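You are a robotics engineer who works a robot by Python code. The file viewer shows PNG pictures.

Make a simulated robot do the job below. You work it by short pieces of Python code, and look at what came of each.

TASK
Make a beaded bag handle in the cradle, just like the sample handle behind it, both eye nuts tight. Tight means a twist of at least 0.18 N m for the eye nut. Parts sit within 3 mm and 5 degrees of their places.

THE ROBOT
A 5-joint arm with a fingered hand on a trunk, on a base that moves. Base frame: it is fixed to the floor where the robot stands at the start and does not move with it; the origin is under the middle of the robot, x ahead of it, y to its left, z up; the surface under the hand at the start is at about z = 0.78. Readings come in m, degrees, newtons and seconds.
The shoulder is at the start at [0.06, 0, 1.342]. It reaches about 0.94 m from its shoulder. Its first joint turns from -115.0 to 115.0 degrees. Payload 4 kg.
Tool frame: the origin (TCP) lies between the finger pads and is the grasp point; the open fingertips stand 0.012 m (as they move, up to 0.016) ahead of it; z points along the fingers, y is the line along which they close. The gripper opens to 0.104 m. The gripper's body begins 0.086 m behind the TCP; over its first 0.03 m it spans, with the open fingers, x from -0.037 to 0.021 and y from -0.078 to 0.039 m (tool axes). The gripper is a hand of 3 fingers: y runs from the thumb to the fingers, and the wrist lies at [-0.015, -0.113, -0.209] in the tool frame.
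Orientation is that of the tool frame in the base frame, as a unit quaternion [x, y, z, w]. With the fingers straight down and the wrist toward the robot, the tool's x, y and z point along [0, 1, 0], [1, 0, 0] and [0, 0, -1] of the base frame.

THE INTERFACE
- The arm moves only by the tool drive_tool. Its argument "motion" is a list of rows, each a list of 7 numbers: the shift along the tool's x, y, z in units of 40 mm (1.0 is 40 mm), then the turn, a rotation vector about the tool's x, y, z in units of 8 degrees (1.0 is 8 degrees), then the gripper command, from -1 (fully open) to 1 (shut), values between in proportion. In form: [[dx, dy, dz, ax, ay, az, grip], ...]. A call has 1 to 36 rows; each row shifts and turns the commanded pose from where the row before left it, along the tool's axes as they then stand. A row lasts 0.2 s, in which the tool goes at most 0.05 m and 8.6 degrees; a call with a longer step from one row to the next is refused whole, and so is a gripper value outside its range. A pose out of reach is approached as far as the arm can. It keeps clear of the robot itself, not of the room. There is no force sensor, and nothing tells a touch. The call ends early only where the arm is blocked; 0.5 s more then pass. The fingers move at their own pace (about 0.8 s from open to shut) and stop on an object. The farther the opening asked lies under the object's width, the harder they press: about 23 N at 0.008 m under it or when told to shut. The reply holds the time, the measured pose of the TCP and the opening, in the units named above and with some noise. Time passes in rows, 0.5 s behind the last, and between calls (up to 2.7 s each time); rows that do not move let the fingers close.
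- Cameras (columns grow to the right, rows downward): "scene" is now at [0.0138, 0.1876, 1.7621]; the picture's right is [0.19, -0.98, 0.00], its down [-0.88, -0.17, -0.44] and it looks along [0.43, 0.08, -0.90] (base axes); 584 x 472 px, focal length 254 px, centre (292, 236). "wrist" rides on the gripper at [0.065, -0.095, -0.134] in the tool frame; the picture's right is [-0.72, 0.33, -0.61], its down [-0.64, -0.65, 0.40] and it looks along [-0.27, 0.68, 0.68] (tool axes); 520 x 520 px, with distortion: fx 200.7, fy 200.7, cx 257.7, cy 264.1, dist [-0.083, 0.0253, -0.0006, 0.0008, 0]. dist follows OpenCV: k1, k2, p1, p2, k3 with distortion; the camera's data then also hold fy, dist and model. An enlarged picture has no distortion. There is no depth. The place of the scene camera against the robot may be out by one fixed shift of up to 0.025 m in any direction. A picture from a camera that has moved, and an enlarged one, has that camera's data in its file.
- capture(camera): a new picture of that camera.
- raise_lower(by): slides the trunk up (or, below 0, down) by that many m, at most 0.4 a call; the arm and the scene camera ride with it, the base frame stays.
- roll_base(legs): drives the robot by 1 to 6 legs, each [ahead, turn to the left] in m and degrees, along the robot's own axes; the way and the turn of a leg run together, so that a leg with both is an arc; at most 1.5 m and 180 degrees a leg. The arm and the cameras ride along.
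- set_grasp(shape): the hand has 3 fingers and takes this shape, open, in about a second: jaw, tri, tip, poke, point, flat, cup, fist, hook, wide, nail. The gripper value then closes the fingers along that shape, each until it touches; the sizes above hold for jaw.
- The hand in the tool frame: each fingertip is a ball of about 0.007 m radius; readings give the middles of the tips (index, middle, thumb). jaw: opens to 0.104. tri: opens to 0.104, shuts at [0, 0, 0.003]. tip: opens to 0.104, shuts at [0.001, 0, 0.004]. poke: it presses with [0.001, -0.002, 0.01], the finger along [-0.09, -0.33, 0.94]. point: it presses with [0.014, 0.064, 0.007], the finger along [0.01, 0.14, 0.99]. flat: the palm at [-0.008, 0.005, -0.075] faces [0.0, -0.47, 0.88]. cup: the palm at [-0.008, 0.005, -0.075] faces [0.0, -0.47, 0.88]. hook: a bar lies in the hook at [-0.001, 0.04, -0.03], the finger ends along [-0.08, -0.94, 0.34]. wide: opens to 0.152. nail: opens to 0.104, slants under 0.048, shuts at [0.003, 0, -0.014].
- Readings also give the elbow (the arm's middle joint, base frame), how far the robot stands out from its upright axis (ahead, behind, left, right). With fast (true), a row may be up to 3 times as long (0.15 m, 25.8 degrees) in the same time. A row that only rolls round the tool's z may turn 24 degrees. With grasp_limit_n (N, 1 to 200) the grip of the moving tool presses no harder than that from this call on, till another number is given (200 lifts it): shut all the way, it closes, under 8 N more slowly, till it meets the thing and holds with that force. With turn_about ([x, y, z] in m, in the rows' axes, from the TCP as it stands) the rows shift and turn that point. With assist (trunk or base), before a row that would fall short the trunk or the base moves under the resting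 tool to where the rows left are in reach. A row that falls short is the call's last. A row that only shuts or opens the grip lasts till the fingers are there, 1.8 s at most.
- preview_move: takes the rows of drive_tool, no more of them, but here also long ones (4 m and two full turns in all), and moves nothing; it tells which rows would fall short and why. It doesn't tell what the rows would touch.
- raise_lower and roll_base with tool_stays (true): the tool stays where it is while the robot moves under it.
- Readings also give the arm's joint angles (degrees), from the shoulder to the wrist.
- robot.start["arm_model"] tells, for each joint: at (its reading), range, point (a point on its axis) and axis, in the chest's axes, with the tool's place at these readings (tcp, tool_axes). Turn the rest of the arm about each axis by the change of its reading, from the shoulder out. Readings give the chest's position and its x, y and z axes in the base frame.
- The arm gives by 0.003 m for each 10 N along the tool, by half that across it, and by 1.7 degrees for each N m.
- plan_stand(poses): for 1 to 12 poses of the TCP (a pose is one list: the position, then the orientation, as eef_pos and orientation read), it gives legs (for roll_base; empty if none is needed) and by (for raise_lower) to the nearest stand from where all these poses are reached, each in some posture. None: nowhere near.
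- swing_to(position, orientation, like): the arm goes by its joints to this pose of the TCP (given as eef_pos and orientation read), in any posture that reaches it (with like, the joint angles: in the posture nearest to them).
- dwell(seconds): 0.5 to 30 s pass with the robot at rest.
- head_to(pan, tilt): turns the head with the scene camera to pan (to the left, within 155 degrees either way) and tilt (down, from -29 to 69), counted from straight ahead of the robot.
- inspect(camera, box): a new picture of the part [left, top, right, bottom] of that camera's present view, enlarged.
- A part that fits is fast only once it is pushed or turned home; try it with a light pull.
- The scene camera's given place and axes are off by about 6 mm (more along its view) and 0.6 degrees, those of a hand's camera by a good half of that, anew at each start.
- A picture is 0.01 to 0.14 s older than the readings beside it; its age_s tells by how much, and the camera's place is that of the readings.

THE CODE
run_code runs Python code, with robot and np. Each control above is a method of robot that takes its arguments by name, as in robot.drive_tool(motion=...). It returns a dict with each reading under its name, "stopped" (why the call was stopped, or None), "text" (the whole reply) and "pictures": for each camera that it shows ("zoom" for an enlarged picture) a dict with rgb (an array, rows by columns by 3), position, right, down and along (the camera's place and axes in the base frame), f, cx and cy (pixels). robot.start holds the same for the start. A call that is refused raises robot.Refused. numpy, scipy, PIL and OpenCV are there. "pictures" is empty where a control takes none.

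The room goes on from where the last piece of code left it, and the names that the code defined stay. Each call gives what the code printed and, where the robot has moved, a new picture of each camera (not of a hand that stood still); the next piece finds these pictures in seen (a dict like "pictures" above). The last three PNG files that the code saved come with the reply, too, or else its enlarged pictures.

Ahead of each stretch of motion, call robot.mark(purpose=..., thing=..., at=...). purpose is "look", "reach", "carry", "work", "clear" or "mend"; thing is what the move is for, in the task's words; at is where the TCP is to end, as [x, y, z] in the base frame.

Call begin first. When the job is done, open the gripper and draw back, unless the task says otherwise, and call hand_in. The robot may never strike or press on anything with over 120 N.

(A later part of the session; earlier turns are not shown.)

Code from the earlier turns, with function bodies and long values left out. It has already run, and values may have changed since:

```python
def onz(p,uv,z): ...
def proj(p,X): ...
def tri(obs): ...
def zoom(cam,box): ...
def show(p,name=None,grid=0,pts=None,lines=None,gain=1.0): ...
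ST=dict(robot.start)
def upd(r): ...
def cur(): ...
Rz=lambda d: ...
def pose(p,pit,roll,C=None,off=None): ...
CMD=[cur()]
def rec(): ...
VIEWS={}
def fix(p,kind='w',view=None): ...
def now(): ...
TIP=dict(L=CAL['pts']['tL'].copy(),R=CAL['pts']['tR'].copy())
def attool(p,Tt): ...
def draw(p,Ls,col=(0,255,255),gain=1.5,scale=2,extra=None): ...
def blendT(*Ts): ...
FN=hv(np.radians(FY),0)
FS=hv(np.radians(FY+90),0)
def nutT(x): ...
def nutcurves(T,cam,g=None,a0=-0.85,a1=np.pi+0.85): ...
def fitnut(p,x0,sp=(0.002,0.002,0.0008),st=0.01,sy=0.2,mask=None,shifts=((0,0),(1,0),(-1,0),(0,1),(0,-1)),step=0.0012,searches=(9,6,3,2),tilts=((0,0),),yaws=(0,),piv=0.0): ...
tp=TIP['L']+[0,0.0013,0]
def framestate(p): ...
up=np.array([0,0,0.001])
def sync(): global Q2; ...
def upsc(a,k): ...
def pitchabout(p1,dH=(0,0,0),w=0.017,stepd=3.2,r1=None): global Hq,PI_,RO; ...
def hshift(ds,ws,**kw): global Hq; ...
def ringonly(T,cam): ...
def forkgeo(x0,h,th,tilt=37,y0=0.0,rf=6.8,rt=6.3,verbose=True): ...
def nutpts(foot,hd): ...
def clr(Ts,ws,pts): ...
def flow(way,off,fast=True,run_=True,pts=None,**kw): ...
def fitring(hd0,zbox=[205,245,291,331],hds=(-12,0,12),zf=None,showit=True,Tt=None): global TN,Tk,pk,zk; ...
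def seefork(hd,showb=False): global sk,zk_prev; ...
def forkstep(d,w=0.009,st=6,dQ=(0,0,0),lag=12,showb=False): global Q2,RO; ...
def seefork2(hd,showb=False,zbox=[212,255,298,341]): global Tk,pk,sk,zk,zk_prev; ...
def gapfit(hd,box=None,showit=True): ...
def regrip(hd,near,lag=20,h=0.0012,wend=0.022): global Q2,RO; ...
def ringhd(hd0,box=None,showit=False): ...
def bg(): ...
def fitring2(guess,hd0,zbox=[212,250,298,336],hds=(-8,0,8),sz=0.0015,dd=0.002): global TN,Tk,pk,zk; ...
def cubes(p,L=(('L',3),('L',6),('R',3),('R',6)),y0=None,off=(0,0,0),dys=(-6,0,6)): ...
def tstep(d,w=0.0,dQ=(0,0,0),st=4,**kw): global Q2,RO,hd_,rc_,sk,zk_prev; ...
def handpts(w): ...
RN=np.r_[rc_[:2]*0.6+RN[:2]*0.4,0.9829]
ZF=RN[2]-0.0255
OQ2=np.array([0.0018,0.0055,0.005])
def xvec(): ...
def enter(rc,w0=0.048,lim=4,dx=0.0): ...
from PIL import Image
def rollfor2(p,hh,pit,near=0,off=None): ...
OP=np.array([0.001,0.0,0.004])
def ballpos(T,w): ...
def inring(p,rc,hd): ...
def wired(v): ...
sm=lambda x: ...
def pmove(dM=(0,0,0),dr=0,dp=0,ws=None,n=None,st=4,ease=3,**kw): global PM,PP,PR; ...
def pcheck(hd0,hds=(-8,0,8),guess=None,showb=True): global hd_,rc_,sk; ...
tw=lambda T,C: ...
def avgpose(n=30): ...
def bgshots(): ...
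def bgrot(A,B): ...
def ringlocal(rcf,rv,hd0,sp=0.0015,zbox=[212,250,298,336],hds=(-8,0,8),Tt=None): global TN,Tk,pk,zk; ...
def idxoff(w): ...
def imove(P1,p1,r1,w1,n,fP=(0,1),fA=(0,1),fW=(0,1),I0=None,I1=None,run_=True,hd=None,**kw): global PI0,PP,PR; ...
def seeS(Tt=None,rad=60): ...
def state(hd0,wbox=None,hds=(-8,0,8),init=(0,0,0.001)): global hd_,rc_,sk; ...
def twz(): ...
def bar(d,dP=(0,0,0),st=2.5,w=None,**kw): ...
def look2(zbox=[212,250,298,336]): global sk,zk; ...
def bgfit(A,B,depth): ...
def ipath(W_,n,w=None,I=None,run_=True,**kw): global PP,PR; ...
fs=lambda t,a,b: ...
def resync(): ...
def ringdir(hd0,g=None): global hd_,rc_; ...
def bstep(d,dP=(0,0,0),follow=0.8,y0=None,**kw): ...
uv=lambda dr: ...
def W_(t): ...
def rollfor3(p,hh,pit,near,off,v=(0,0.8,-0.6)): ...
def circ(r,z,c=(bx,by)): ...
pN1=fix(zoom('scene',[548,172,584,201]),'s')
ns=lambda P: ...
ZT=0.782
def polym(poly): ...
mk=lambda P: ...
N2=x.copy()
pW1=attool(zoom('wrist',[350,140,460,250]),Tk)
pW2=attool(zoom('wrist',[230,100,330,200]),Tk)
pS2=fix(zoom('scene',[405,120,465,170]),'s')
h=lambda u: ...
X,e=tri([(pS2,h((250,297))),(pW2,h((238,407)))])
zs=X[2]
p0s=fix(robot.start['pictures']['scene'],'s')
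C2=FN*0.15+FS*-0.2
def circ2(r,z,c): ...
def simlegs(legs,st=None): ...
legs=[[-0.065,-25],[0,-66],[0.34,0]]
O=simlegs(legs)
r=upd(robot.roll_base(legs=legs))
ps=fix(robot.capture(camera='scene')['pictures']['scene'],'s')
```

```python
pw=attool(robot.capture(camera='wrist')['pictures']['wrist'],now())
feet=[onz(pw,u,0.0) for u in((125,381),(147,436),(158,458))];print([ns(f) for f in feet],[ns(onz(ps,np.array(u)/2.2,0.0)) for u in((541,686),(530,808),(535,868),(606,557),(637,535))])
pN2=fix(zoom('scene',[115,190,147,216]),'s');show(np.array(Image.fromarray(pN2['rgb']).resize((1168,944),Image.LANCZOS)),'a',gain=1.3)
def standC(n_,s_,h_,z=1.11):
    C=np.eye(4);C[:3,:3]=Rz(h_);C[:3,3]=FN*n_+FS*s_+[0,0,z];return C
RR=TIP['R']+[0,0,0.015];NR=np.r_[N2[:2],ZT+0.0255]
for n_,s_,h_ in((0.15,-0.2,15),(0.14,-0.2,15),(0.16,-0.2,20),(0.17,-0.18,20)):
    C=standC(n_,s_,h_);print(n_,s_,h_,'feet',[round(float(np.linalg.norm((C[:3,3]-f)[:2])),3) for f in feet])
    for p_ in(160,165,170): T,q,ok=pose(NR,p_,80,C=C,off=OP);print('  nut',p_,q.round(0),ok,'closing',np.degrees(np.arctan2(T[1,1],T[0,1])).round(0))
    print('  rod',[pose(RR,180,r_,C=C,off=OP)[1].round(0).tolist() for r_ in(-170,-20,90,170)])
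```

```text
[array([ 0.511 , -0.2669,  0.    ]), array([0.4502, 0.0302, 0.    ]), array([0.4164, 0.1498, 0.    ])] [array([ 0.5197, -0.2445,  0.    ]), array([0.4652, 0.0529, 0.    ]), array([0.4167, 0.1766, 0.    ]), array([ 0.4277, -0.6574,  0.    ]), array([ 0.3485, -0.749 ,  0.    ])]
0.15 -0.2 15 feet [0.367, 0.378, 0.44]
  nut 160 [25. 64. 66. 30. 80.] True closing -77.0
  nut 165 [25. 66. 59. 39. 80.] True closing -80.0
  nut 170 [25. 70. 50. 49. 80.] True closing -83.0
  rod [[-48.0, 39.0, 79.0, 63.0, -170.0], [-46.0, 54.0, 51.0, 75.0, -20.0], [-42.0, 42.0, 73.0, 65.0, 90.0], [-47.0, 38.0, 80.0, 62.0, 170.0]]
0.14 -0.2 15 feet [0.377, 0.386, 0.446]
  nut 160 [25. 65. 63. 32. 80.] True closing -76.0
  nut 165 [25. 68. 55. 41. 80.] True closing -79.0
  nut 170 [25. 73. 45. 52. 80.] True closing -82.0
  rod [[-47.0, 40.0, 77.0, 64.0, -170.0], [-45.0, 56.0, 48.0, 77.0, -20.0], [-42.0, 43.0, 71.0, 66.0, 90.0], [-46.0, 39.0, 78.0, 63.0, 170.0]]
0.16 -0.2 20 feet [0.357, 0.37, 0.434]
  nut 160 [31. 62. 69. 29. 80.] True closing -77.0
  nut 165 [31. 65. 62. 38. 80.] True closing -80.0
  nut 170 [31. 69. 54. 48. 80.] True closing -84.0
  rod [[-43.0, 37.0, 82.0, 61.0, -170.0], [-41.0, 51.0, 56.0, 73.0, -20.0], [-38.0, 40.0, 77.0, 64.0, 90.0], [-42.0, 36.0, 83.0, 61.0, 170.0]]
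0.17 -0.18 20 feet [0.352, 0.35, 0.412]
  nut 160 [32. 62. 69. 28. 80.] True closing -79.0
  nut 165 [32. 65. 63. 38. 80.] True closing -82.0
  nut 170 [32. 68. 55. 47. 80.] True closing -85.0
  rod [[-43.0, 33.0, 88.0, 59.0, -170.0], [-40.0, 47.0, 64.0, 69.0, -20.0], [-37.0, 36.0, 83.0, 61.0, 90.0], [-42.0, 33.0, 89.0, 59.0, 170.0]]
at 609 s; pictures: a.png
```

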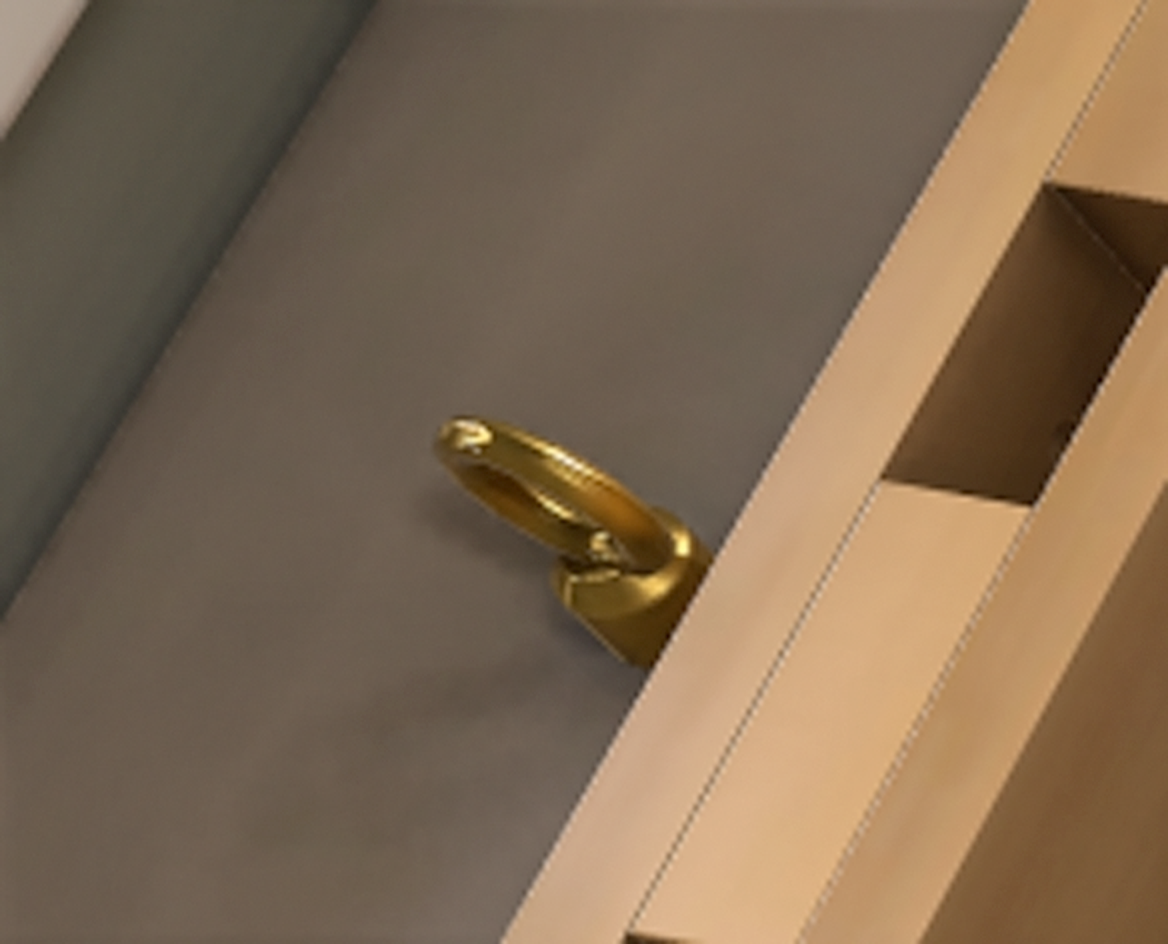

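```python
legs=[[0.045,0],[0.197,94.5]];O=simlegs(legs);print(ns(np.r_[O[-1,:2],0]),O[-1,2],[round(float(np.hypot(O[:,0]-f[0],O[:,1]-f[1]).min()),3) for f in feet])
r=upd(robot.roll_base(legs=legs));print(r['t'],r['stopped'],r['robot x, y, heading'],r['chest position'])
r=upd(robot.raise_lower(by=-0.08));print(r['t'],r['stopped'],r['chest position'],r['eef_pos']);CMD[0]=now();rec()
ps=fix(robot.capture(camera='scene')['pictures']['scene'],'s');print(proj(ps,np.array([NR,RN,TIP['R'],np.r_[TIP['L'][:2],0.79],np.r_[TIP['R'][:2],0.79]])))
```

```text
[ 0.1329 -0.1931  0.    ] 18.000000000000004 [0.385, 0.388, 0.445]
614.4 None [0.1804, -0.1603, 18.1] [0.1796, -0.1592, 1.1975]
615.9 None [0.1796, -0.1592, 1.1173] [0.6506, -0.0033, 1.0116]
[[465.638  173.7312]
 [211.3143 138.8061]
 [252.5386 150.8793]
 [226.9512 180.5294]
 [259.5795 188.1428]]
at 616 s; pictures: scene, wrist
```

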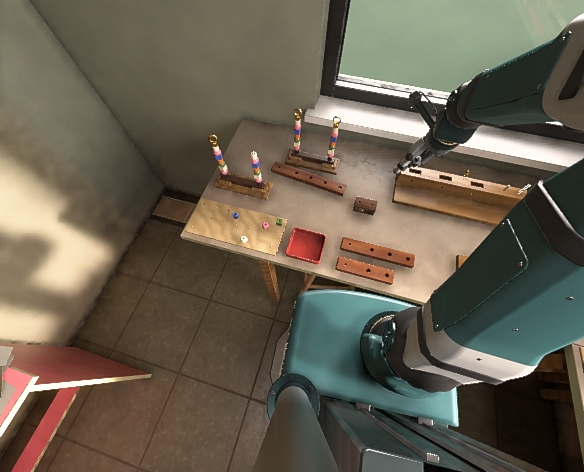

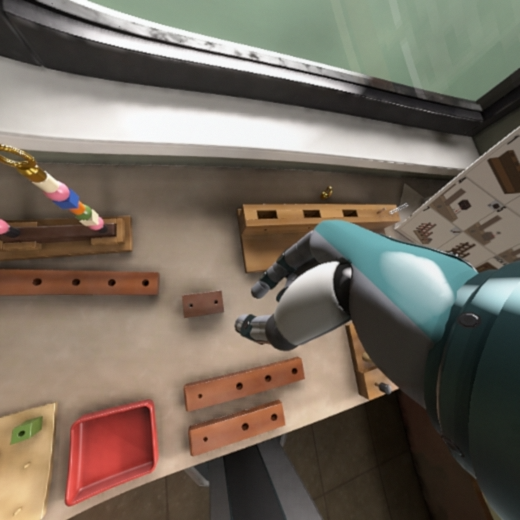

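```python
Tk=blendT(now(),cur());pW3=attool(zoom('wrist',[305,170,350,215]),Tk)
x=fitnut(pW3,np.r_[onz(pW3,proj(pW3,np.r_[N2[:2],ZT]),ZT),0,0,np.radians(5)],sp=(0.006,0.006,0.001),st=0.005,step=0.004,searches=(16,10,6,3,2),yaws=(-0.15,0,0.15));N2b=x.copy()
show(draw(pW3,nutcurves(nutT(x),pW3['position']),scale=1.8),'a')
pW4=attool(zoom('wrist',[330,150,440,260]),Tk);show(np.array(Image.fromarray(pW4['rgb']).resize((1040,1040),Image.LANCZOS)),'b',gain=1.3,grid=100)
pS4=fix(zoom('scene',[455,150,540,219]),'s');show(np.array(Image.fromarray(pS4['rgb']).resize((1168,944),Image.LANCZOS)),'c',gain=1.3,grid=100)
c=onz(pN2,h((560,490)),ZT+0.0255)
x=fitnut(pN2,np.r_[c[:2],ZT,0,0,np.radians(5)],sp=(0.004,0.004,0.001),st=0.005,step=0.002,searches=(12,8,5,3),yaws=(-0.1,0,0.1))
```

```text
nut fit 0.79 foot [ 0.9519 -0.2214  0.7814] moved [-3.7  2.  -0.6] tilt [-0.1 -0.1] heading 4.9
nut fit 0.62 foot [ 0.9633 -0.2074  0.7816] moved [-0.2  0.9 -0.4] tilt [-0.2 -0. ] heading 4.6
at 616 s; pictures: a.png, b.png, c.png
```

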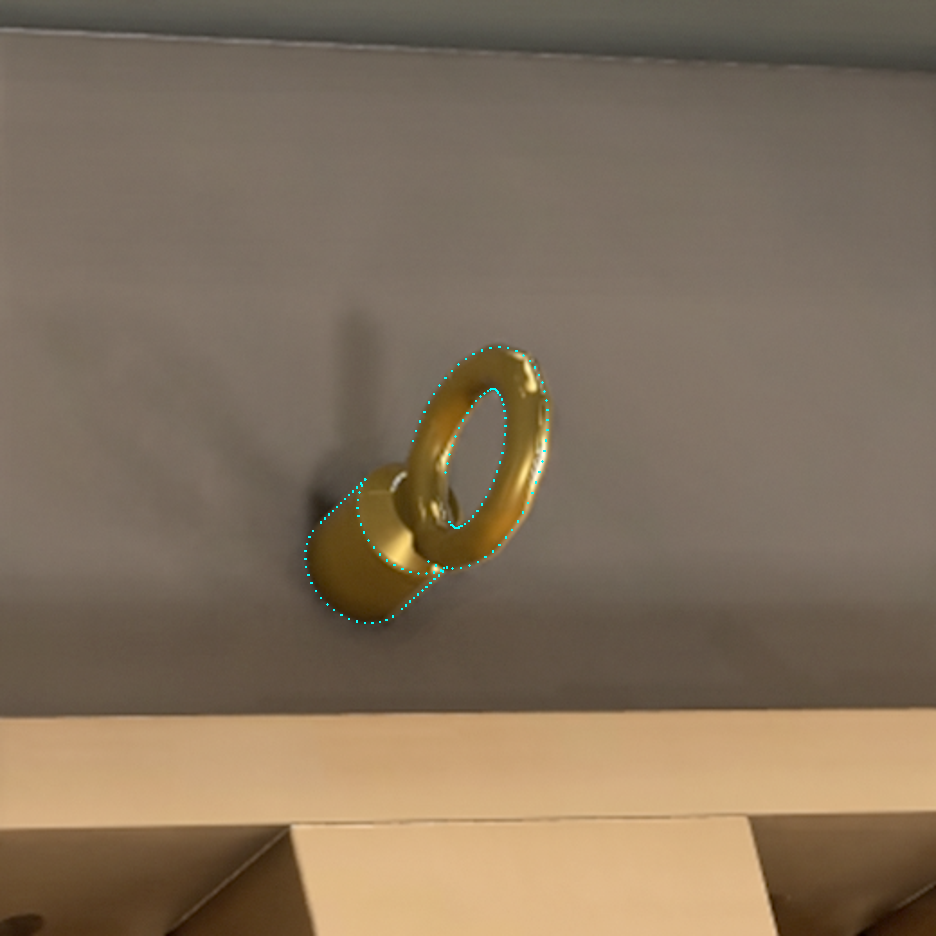

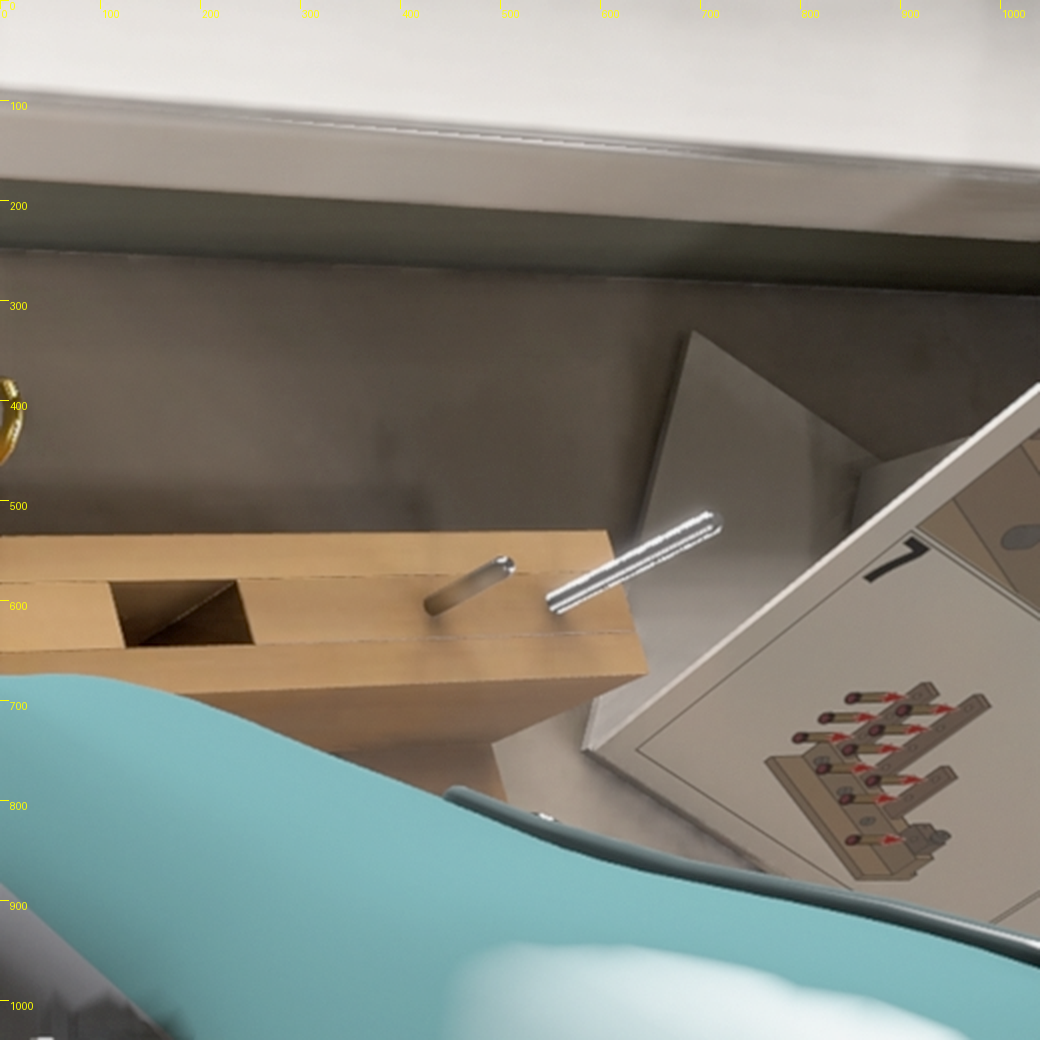

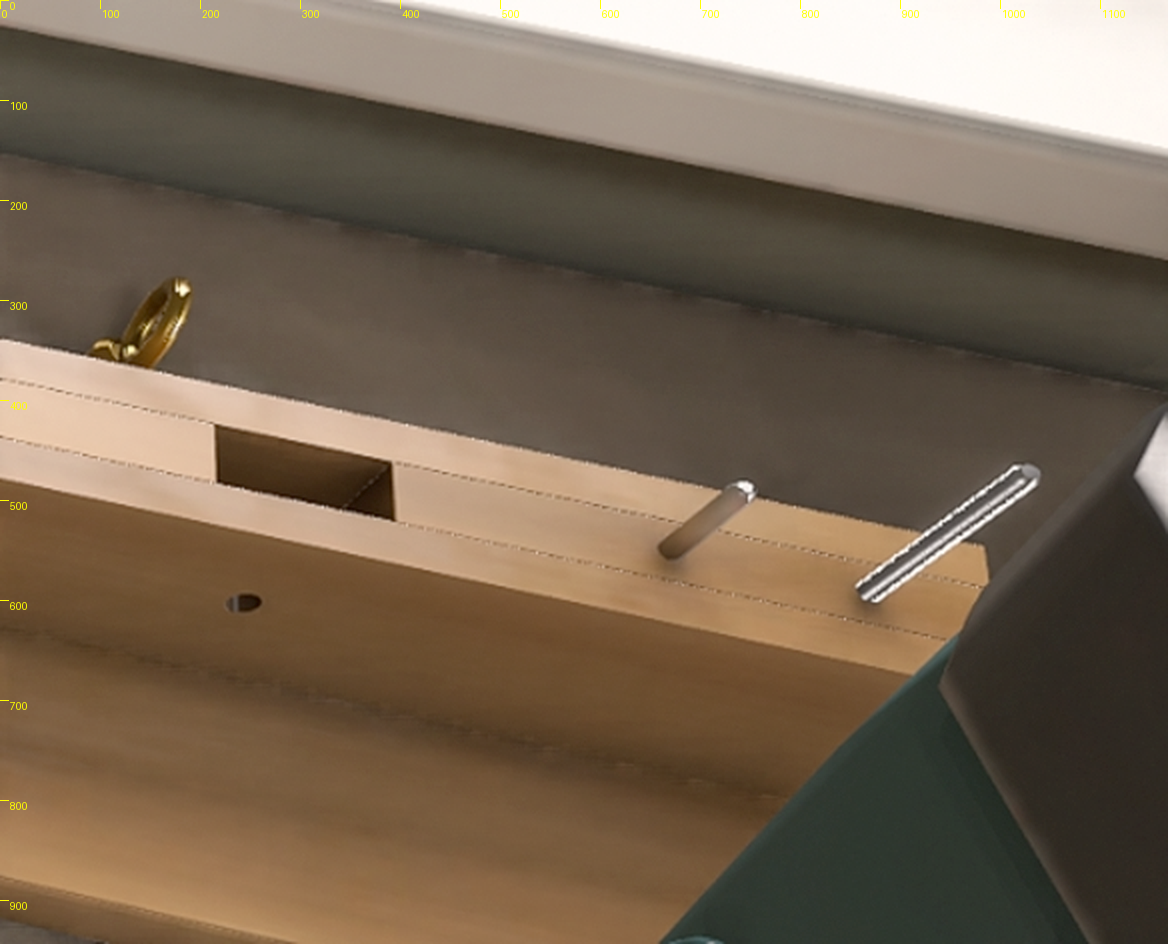

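```python
for nm,a,b in(('pin1 top',(742,490),(506,564)),('pin1 foot',(670,550),(433,606)),('pin2 top',(1024,475),(711,521)),('pin2 foot',(868,593),(553,602)),('rail BR',(985,545),(608,531))):
    X,e=tri([(pS4,h(a)),(pW4,h(b))]);print(nm,ns(X),np.round(e,4))
print('rail back',ns(onz(pW4,h((50,535)),0.845)),'sill',ns(onz(pW4,h((50,95)),0.876)),'nut',ns(N2b[:3]))
def hull(w):
    y=7.5+w*500;P=[(0,-y,3.5,7.5),(0,-y-5,-7,8),(0,-y-10,-17,10),(0,-y-18,-35,10),(0,-42,-55,16),(0,-42,-80,24),
      (1,y,4,7.5),(2,y+7,-2,8),(3,y+13,-8,10),(4,y+20,-20,9),(5,y+27,-30,11),(6,y+30,-55,10),(6,35,-85,15),
      (-9,-4,-47,8),(-11,10,-38,10),(-11,28,-40,10),(-11,38,-60,10),(-14,30,-85,15),(-8,0,-100,29),(-8,-30,-105,29),(-8,-52,-112,29),(-15,-60,-140,40),(-15,-85,-172,45),(-15,-113,-209,55),(65,-95,-134,22),(35,-85,-150,15)]
    return np.array(P)*1e-3
def boxd(P,lo,hi): return np.linalg.norm(np.maximum(0,np.maximum(np.array(lo)-P,P-np.array(hi))),axis=1)
def clearN(T,w):
    H=hull(w);P=H[:,:3]@T[:3,:3].T+T[:3,3];P=np.c_[P@FN,P@FS,P[:,2]];r_=H[:,3]
    return {k:float(round((boxd(P,lo,hi)-r_).min()*1e3)) for k,(lo,hi) in dict(rail=((0.77,-0.62,0.7),(0.819,-0.21,0.847)),plate=((0.69,-0.62,0.7),(0.836,-0.2,0.80)),pin1=((0.79,-0.548,0.8),(0.8,-0.535,0.88)),pin2=((0.79,-0.592,0.8),(0.8,-0.578,0.905)),sill=((0.915,-1,0.84),(1.1,0.2,0.88)),table=((0,-1,0),(1,1,0.782)),card=((0.5,-1,0.7),(0.95,-0.635,1.15))).items()}
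NR=np.r_[N2b[:2],N2b[2]+0.0255];nrm_=Rz(np.degrees(N2b[5])-90)@np.array([1.,0,0])
for p_ in(145,150,155,160,165,170):
    for r_ in(70,80,90):
        T,q,ok=pose(NR+up*2,p_,r_,off=OP);print(p_,r_,ok,q[2].round(0),'theta',np.degrees(np.arccos(T[:3,1]@nrm_)).round(0),'alpha',np.degrees(np.arcsin(-T[2,1])).round(0),clearN(T,0.02))
```

```text
pin1 top [ 0.793  -0.5424  0.8689] [0.0021 0.0021]
pin1 foot [ 0.7927 -0.5425  0.8462] [0.0021 0.0021]
pin2 top [ 0.7929 -0.5868  0.89  ] [0.0023 0.0023]
pin2 foot [ 0.7933 -0.5877  0.8449] [0.0022 0.0022]
rail BR [ 0.814  -0.6146  0.8464] [0.0023 0.0023]
rail back [ 0.8148 -0.4235  0.845 ] sill [ 0.9174 -0.4287  0.876 ] nut [ 0.8692 -0.4467  0.7814]
145 70 True 77.0 theta 30.0 alpha 20.0 {'rail': -3.0, 'plate': 18.0, 'pin1': 17.0, 'pin2': 56.0, 'sill': 42.0, 'table': 14.0, 'card': 106.0}
145 80 True 78.0 theta 29.0 alpha 24.0 {'rail': -10.0, 'plate': 12.0, 'pin1': 15.0, 'pin2': 54.0, 'sill': 47.0, 'table': 12.0, 'card': 106.0}
145 90 True 79.0 theta 31.0 alpha 30.0 {'rail': -15.0, 'plate': 7.0, 'pin1': 12.0, 'pin2': 53.0, 'sill': 45.0, 'table': 11.0, 'card': 108.0}
150 70 True 72.0 theta 30.0 alpha 23.0 {'rail': 0.0, 'plate': 19.0, 'pin1': 18.0, 'pin2': 55.0, 'sill': 41.0, 'table': 13.0, 'card': 104.0}
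150 80 True 74.0 theta 30.0 alpha 27.0 {'rail': -8.0, 'plate': 13.0, 'pin1': 15.0, 'pin2': 54.0, 'sill': 46.0, 'table': 11.0, 'card': 104.0}
150 90 True 75.0 theta 32.0 alpha 31.0 {'rail': -15.0, 'plate': 7.0, 'pin1': 13.0, 'pin2': 52.0, 'sill': 44.0, 'table': 10.0, 'card': 107.0}
155 70 True 66.0 theta 31.0 alpha 25.0 {'rail': 2.0, 'plate': 20.0, 'pin1': 19.0, 'pin2': 55.0, 'sill': 41.0, 'table': 12.0, 'card': 101.0}
155 80 True 68.0 theta 31.0 alpha 29.0 {'rail': -6.0, 'plate': 14.0, 'pin1': 15.0, 'pin2': 54.0, 'sill': 45.0, 'table': 11.0, 'card': 102.0}
155 90 True 70.0 theta 33.0 alpha 33.0 {'rail': -11.0, 'plate': 7.0, 'pin1': 14.0, 'pin2': 52.0, 'sill': 43.0, 'table': 10.0, 'card': 105.0}
160 70 True 59.0 theta 33.0 alpha 28.0 {'rail': 5.0, 'plate': 20.0, 'pin1': 21.0, 'pin2': 55.0, 'sill': 41.0, 'table': 11.0, 'card': 99.0}
160 80 True 62.0 theta 32.0 alpha 31.0 {'rail': -4.0, 'plate': 15.0, 'pin1': 16.0, 'pin2': 55.0, 'sill': 44.0, 'table': 10.0, 'card': 100.0}
160 90 True 64.0 theta 34.0 alpha 34.0 {'rail': -8.0, 'plate': 7.0, 'pin1': 16.0, 'pin2': 52.0, 'sill': 42.0, 'table': 9.0, 'card': 104.0}
165 70 True 51.0 theta 34.0 alpha 31.0 {'rail': 9.0, 'plate': 21.0, 'pin1': 23.0, 'pin2': 56.0, 'sill': 41.0, 'table': 10.0, 'card': 97.0}
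165 80 True 54.0 theta 33.0 alpha 33.0 {'rail': -1.0, 'plate': 16.0, 'pin1': 17.0, 'pin2': 54.0, 'sill': 42.0, 'table': 10.0, 'card': 98.0}
165 90 True 57.0 theta 36.0 alpha 36.0 {'rail': -6.0, 'plate': 7.0, 'pin1': 16.0, 'pin2': 52.0, 'sill': 40.0, 'table': 9.0, 'card': 102.0}
170 70 True 39.0 theta 35.0 alpha 33.0 {'rail': 12.0, 'plate': 22.0, 'pin1': 26.0, 'pin2': 56.0, 'sill': 40.0, 'table': 10.0, 'card': 95.0}
170 80 True 44.0 theta 35.0 alpha 35.0 {'rail': 1.0, 'plate': 15.0, 'pin1': 19.0, 'pin2': 54.0, 'sill': 40.0, 'table': 9.0, 'card': 97.0}
170 90 True 47.0 theta 37.0 alpha 36.0 {'rail': -4.0, 'plate': 7.0, 'pin1': 16.0, 'pin2': 52.0, 'sill': 38.0, 'table': 9.0, 'card': 100.0}
at 616 s; pictures: none, as the robot has not moved
```

```python
for p_ in(145,152,158,165):
    for r_ in(50,55,60,65):
        T,q,ok=pose(NR+up*2,p_,r_,off=OP);hh=np.degrees(np.arctan2(T[1,1],T[0,1]));print(p_,r_,ok,q[2].round(0),'theta',np.degrees(np.arccos(T[:3,1]@nrm_)).round(0),'alpha',np.degrees(np.arcsin(-T[2,1])).round(0),'lag',round(hh+85),clearN(T,0.02))
```

```text
145 50 True 73.0 theta 38.0 alpha 11.0 lag 37 {'rail': 8.0, 'plate': 20.0, 'pin1': 29.0, 'pin2': 65.0, 'sill': 23.0, 'table': 16.0, 'card': 110.0}
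145 55 True 74.0 theta 36.0 alpha 13.0 lag 33 {'rail': 8.0, 'plate': 21.0, 'pin1': 25.0, 'pin2': 61.0, 'sill': 27.0, 'table': 15.0, 'card': 109.0}
145 60 True 75.0 theta 33.0 alpha 15.0 lag 30 {'rail': 8.0, 'plate': 22.0, 'pin1': 22.0, 'pin2': 58.0, 'sill': 32.0, 'table': 15.0, 'card': 108.0}
145 65 True 76.0 theta 31.0 alpha 17.0 lag 26 {'rail': 2.0, 'plate': 21.0, 'pin1': 20.0, 'pin2': 57.0, 'sill': 37.0, 'table': 14.0, 'card': 106.0}
152 50 True 66.0 theta 39.0 alpha 17.0 lag 36 {'rail': 16.0, 'plate': 21.0, 'pin1': 32.0, 'pin2': 65.0, 'sill': 22.0, 'table': 14.0, 'card': 107.0}
152 55 True 67.0 theta 36.0 alpha 18.0 lag 32 {'rail': 16.0, 'plate': 22.0, 'pin1': 27.0, 'pin2': 62.0, 'sill': 27.0, 'table': 14.0, 'card': 106.0}
152 60 True 68.0 theta 34.0 alpha 20.0 lag 28 {'rail': 13.0, 'plate': 23.0, 'pin1': 24.0, 'pin2': 59.0, 'sill': 31.0, 'table': 13.0, 'card': 104.0}
152 65 True 69.0 theta 32.0 alpha 22.0 lag 24 {'rail': 6.0, 'plate': 22.0, 'pin1': 21.0, 'pin2': 57.0, 'sill': 36.0, 'table': 13.0, 'card': 103.0}
158 50 True 57.0 theta 40.0 alpha 21.0 lag 34 {'rail': 22.0, 'plate': 22.0, 'pin1': 35.0, 'pin2': 66.0, 'sill': 20.0, 'table': 13.0, 'card': 104.0}
158 55 True 58.0 theta 37.0 alpha 23.0 lag 30 {'rail': 22.0, 'plate': 23.0, 'pin1': 31.0, 'pin2': 63.0, 'sill': 26.0, 'table': 13.0, 'card': 103.0}
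158 60 True 60.0 theta 35.0 alpha 24.0 lag 26 {'rail': 17.0, 'plate': 24.0, 'pin1': 26.0, 'pin2': 60.0, 'sill': 31.0, 'table': 12.0, 'card': 102.0}
158 65 True 61.0 theta 33.0 alpha 26.0 lag 22 {'rail': 10.0, 'plate': 23.0, 'pin1': 23.0, 'pin2': 57.0, 'sill': 36.0, 'table': 12.0, 'card': 101.0}
165 50 True 43.0 theta 41.0 alpha 27.0 lag 32 {'rail': 27.0, 'plate': 24.0, 'pin1': 41.0, 'pin2': 68.0, 'sill': 16.0, 'table': 12.0, 'card': 101.0}
165 55 True 45.0 theta 38.0 alpha 28.0 lag 28 {'rail': 28.0, 'plate': 25.0, 'pin1': 35.0, 'pin2': 64.0, 'sill': 22.0, 'table': 11.0, 'card': 100.0}
165 60 True 47.0 theta 36.0 alpha 29.0 lag 23 {'rail': 21.0, 'plate': 26.0, 'pin1': 31.0, 'pin2': 61.0, 'sill': 29.0, 'table': 11.0, 'card': 99.0}
165 65 True 49.0 theta 35.0 alpha 30.0 lag 19 {'rail': 15.0, 'plate': 24.0, 'pin1': 27.0, 'pin2': 58.0, 'sill': 35.0, 'table': 11.0, 'card': 98.0}
at 616 s; pictures: none, as the robot has not moved
```

```python
import inspect as _i
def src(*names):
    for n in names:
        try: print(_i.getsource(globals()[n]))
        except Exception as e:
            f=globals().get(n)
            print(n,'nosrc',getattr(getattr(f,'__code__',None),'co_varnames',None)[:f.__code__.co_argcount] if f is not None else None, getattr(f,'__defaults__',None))
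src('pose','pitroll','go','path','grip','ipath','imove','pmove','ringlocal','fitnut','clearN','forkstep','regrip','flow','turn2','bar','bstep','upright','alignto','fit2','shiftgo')
```

```text
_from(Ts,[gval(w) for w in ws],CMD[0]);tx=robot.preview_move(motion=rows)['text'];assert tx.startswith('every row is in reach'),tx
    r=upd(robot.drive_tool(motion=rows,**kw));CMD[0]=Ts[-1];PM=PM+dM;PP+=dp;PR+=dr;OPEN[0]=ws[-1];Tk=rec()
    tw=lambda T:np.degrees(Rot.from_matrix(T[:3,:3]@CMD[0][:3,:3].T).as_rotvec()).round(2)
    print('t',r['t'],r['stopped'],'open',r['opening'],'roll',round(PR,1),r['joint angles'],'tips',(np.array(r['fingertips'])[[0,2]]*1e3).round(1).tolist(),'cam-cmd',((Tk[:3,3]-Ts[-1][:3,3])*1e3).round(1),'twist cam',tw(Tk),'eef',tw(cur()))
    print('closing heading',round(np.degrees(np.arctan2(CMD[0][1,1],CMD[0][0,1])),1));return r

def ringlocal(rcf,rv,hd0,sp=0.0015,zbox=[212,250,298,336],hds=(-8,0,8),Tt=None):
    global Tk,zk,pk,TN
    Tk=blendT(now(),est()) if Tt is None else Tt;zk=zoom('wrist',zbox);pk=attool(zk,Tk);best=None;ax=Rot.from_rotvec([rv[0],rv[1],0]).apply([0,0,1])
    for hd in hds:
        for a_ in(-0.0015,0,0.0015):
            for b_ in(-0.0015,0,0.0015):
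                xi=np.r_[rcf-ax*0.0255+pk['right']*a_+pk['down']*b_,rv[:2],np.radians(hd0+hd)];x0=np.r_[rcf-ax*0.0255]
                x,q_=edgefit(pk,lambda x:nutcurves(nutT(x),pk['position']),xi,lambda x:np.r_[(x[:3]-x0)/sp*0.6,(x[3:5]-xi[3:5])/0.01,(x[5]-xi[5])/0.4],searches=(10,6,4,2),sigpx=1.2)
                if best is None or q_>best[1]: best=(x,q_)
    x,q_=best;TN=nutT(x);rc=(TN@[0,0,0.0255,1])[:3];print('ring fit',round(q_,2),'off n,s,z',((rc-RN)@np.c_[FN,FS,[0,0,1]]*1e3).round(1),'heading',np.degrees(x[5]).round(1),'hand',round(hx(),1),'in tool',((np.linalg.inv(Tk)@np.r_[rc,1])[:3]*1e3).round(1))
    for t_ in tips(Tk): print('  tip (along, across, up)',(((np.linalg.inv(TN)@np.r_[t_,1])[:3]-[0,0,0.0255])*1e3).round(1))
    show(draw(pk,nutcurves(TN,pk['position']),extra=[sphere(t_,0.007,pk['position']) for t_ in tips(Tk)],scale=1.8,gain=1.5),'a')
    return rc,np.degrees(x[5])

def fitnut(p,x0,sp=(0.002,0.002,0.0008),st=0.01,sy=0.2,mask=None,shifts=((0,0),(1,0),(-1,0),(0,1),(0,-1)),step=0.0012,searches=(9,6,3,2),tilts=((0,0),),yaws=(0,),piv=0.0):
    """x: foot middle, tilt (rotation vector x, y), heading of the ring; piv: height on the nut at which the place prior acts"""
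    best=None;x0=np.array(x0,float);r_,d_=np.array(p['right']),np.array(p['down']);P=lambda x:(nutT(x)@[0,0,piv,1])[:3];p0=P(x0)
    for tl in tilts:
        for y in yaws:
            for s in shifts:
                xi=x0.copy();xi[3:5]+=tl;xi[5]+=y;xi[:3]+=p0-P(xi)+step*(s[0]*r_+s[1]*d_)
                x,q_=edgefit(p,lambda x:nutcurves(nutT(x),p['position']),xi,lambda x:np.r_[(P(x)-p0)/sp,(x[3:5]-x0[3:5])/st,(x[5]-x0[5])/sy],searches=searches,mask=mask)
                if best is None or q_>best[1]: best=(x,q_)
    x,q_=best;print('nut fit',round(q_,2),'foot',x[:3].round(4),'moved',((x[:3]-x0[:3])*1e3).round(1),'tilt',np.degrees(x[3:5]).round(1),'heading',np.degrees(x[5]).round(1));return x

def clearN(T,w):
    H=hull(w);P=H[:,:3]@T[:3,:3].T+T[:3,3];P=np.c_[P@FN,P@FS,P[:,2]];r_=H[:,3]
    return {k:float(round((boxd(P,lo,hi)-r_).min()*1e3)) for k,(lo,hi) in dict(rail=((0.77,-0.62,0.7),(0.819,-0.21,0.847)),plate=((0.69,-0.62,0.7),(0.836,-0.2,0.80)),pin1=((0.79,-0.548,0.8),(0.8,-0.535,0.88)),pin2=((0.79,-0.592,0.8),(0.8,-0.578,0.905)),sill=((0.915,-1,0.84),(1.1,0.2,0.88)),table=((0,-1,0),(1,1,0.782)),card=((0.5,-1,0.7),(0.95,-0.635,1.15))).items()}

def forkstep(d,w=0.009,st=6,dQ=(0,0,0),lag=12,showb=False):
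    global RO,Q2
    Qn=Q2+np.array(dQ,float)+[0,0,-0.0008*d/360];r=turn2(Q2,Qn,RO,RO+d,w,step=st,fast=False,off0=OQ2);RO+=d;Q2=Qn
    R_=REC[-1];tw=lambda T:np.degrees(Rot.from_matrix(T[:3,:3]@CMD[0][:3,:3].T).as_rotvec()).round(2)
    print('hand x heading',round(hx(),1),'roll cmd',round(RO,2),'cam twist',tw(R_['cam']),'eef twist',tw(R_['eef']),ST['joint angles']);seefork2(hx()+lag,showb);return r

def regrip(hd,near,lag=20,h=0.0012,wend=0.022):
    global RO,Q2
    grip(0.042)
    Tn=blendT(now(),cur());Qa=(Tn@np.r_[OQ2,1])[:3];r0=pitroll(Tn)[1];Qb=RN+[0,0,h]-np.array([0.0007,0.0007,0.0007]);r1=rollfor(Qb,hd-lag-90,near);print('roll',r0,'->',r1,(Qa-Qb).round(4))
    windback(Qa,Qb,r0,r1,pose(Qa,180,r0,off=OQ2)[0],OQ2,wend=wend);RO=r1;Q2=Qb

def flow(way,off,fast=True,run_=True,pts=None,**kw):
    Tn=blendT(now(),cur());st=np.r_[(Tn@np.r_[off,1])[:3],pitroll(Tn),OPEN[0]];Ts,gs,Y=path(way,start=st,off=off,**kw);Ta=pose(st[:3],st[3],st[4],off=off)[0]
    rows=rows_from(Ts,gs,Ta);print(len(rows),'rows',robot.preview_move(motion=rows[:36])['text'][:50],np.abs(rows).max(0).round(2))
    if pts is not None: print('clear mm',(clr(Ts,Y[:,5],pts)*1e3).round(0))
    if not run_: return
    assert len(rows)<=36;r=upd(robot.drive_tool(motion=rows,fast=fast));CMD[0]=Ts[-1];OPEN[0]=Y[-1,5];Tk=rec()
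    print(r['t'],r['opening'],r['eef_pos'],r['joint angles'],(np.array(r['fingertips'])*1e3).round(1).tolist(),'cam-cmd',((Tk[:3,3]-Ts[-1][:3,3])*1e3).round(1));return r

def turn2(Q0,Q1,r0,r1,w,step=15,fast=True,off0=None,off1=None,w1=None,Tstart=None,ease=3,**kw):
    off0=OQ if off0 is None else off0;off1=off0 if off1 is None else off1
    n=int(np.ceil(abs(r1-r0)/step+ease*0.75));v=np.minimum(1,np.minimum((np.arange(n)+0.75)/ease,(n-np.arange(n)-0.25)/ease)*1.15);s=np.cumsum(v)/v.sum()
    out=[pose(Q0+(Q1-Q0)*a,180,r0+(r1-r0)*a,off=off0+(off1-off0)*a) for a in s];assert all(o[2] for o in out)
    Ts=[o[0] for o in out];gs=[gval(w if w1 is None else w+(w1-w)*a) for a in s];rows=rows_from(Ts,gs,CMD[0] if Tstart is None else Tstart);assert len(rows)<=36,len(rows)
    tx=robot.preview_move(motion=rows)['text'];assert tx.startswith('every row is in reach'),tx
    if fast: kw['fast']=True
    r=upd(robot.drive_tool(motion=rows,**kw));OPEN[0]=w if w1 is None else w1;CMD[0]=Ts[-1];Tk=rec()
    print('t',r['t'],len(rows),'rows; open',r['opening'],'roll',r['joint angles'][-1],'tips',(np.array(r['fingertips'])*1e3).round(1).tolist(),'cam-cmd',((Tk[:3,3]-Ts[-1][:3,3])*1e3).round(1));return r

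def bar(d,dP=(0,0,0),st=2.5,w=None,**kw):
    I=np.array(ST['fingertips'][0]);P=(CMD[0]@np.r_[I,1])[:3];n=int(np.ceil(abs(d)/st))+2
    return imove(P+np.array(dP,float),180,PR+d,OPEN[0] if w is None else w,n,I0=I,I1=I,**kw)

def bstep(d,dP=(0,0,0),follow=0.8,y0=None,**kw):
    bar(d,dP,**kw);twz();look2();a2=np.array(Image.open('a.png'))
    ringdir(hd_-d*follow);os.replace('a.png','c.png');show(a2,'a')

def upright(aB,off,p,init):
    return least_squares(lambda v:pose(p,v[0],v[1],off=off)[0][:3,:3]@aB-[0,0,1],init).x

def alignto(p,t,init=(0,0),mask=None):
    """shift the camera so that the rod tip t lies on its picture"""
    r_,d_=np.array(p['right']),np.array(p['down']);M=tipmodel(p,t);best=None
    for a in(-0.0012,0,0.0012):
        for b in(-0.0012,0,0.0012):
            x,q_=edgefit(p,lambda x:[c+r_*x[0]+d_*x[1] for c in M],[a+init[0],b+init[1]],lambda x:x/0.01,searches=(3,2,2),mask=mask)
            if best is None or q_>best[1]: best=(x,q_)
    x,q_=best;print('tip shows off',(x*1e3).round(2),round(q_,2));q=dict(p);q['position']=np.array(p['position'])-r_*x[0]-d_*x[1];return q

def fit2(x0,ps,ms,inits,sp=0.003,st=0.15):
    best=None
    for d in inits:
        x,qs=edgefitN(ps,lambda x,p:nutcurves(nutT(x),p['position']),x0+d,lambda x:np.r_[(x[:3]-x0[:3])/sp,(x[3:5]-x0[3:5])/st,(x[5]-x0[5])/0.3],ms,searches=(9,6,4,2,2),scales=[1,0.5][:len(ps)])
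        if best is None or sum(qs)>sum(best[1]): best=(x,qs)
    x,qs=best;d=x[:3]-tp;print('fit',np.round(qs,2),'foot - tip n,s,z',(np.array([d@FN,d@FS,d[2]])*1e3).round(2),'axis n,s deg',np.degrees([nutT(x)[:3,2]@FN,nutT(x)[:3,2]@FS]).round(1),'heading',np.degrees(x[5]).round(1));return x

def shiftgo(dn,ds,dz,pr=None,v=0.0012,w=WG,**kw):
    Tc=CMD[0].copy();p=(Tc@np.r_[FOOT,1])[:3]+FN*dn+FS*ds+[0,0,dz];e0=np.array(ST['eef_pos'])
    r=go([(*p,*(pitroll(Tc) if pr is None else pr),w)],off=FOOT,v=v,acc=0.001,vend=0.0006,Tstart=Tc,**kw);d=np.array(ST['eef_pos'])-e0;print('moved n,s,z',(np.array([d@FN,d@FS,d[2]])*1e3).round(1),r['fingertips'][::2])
at 616 s; pictures: none, as the robot has not moved
```

```python
RNL=RN.copy();tpL=tp.copy();ZFL=ZF
sc=robot.capture(camera='scene')['pictures']['scene'];wr=robot.capture(camera='wrist')['pictures']['wrist']
show(np.hstack([np.array(Image.fromarray(sc['rgb']).resize((876,708),Image.LANCZOS)),np.array(Image.fromarray(wr['rgb']).resize((708,708),Image.LANCZOS))]),'a',gain=1.2)
s2=fix(zoom('scene',[436,144,496,204]),'s')
xN=fitnut(s2,np.r_[N2b,0,0,np.radians(4.9)],sp=(0.006,0.006,0.0008),step=0.003,yaws=(-0.15,0,0.15))
show(draw(s2,nutcurves(nutT(xN),s2['position']),scale=1.6,gain=1.4),'b')
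SB2=[195,120,290,205]
sk=fix(zoom('scene',SB2),'s');framestate(sk);show(draw(sk,[],scale=1.7,gain=1.4),'c')
print(ST['joint angles'],OQ2,N2b,NR)
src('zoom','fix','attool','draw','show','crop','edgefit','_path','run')
```

```text
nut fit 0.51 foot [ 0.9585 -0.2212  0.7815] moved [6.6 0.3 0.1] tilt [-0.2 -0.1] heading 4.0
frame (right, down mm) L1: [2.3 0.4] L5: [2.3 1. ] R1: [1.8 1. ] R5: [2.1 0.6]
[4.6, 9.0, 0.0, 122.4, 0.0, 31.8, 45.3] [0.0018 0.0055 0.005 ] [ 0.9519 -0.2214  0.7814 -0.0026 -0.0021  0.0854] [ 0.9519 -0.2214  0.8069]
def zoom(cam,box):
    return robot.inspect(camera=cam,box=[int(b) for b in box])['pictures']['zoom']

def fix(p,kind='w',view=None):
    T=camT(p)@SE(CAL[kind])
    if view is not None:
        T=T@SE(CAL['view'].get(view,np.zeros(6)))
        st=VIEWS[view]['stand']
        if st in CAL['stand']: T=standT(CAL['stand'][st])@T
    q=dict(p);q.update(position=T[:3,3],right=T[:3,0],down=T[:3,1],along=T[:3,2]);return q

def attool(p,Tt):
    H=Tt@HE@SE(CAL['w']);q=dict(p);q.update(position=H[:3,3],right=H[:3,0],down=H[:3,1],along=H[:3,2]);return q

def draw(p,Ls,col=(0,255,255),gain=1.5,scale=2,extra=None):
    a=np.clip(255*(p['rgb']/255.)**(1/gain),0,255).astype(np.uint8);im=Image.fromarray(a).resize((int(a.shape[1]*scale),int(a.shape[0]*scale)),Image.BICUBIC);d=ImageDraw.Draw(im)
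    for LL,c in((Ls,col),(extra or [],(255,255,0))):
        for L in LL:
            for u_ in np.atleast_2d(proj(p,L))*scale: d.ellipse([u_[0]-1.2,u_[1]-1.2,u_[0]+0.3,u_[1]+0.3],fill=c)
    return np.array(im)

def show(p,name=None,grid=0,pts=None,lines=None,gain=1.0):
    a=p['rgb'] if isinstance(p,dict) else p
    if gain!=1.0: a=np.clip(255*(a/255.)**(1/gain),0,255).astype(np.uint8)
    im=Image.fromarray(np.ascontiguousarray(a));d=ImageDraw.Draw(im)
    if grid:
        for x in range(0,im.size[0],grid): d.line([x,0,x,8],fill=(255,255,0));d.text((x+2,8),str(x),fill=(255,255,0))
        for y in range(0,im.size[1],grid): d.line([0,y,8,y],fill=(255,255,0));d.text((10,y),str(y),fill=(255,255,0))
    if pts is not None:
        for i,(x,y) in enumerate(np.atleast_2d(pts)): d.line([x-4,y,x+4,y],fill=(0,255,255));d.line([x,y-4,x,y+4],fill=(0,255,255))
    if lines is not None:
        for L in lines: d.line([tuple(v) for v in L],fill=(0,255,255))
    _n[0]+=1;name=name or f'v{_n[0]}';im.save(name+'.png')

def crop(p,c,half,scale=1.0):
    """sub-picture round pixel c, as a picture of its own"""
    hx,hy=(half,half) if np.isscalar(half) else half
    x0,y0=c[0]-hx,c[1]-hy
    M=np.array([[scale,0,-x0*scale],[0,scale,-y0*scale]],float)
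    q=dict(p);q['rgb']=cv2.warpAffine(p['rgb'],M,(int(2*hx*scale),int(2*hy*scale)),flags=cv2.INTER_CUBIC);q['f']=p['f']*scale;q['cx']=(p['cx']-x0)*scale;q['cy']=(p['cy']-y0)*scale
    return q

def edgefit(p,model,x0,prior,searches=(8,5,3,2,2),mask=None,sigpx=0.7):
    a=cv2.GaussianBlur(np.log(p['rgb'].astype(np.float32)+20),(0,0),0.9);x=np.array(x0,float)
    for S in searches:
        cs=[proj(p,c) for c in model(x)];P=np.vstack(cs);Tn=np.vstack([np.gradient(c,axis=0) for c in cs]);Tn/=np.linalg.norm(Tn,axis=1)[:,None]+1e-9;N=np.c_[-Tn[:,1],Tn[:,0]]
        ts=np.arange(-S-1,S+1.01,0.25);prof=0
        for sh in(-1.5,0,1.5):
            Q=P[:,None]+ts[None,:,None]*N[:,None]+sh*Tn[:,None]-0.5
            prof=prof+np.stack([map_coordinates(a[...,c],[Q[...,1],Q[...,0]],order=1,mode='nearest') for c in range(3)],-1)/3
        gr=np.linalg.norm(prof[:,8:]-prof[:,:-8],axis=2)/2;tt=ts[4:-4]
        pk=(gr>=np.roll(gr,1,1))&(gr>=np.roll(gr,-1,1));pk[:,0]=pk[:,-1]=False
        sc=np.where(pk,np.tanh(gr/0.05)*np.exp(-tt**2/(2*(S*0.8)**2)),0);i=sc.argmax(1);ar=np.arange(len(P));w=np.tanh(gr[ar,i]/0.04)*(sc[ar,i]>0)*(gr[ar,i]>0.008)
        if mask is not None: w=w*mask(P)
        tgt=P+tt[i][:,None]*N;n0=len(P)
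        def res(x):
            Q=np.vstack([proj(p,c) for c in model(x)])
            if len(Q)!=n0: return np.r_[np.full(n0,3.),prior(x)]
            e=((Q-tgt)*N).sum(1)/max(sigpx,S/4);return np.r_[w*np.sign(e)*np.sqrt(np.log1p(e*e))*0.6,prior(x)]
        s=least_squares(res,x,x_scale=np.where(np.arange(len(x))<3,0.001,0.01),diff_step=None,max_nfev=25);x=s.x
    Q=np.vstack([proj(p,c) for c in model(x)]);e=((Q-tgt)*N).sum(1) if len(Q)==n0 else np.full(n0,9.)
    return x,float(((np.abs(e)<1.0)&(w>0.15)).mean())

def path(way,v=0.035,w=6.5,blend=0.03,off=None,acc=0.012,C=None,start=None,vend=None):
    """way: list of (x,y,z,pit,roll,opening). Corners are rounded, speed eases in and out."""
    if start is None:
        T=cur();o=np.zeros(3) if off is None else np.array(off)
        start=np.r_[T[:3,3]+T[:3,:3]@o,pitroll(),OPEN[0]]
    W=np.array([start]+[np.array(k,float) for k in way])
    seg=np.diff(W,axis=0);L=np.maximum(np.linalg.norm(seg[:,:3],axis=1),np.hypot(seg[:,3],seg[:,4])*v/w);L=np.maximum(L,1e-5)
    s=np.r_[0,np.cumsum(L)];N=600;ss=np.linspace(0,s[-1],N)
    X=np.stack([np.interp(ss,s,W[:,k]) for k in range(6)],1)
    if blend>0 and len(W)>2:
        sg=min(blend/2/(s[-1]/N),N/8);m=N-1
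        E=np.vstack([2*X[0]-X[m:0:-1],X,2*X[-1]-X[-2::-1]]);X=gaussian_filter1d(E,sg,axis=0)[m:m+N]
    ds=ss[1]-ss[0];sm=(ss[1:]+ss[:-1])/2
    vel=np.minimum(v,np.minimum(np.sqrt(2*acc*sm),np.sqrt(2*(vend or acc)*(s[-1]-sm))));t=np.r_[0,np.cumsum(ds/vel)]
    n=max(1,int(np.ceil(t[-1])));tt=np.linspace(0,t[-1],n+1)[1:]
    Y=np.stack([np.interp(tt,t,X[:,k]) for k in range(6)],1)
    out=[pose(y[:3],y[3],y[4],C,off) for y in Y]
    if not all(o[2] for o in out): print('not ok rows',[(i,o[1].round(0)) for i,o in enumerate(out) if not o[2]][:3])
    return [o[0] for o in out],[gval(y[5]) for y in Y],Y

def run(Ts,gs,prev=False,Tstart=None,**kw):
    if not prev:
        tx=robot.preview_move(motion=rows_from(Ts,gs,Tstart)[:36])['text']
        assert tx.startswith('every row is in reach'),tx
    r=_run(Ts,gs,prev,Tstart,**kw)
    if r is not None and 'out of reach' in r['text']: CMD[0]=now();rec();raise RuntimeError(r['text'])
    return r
at 616 s; pictures: a.png, b.png, c.png
```

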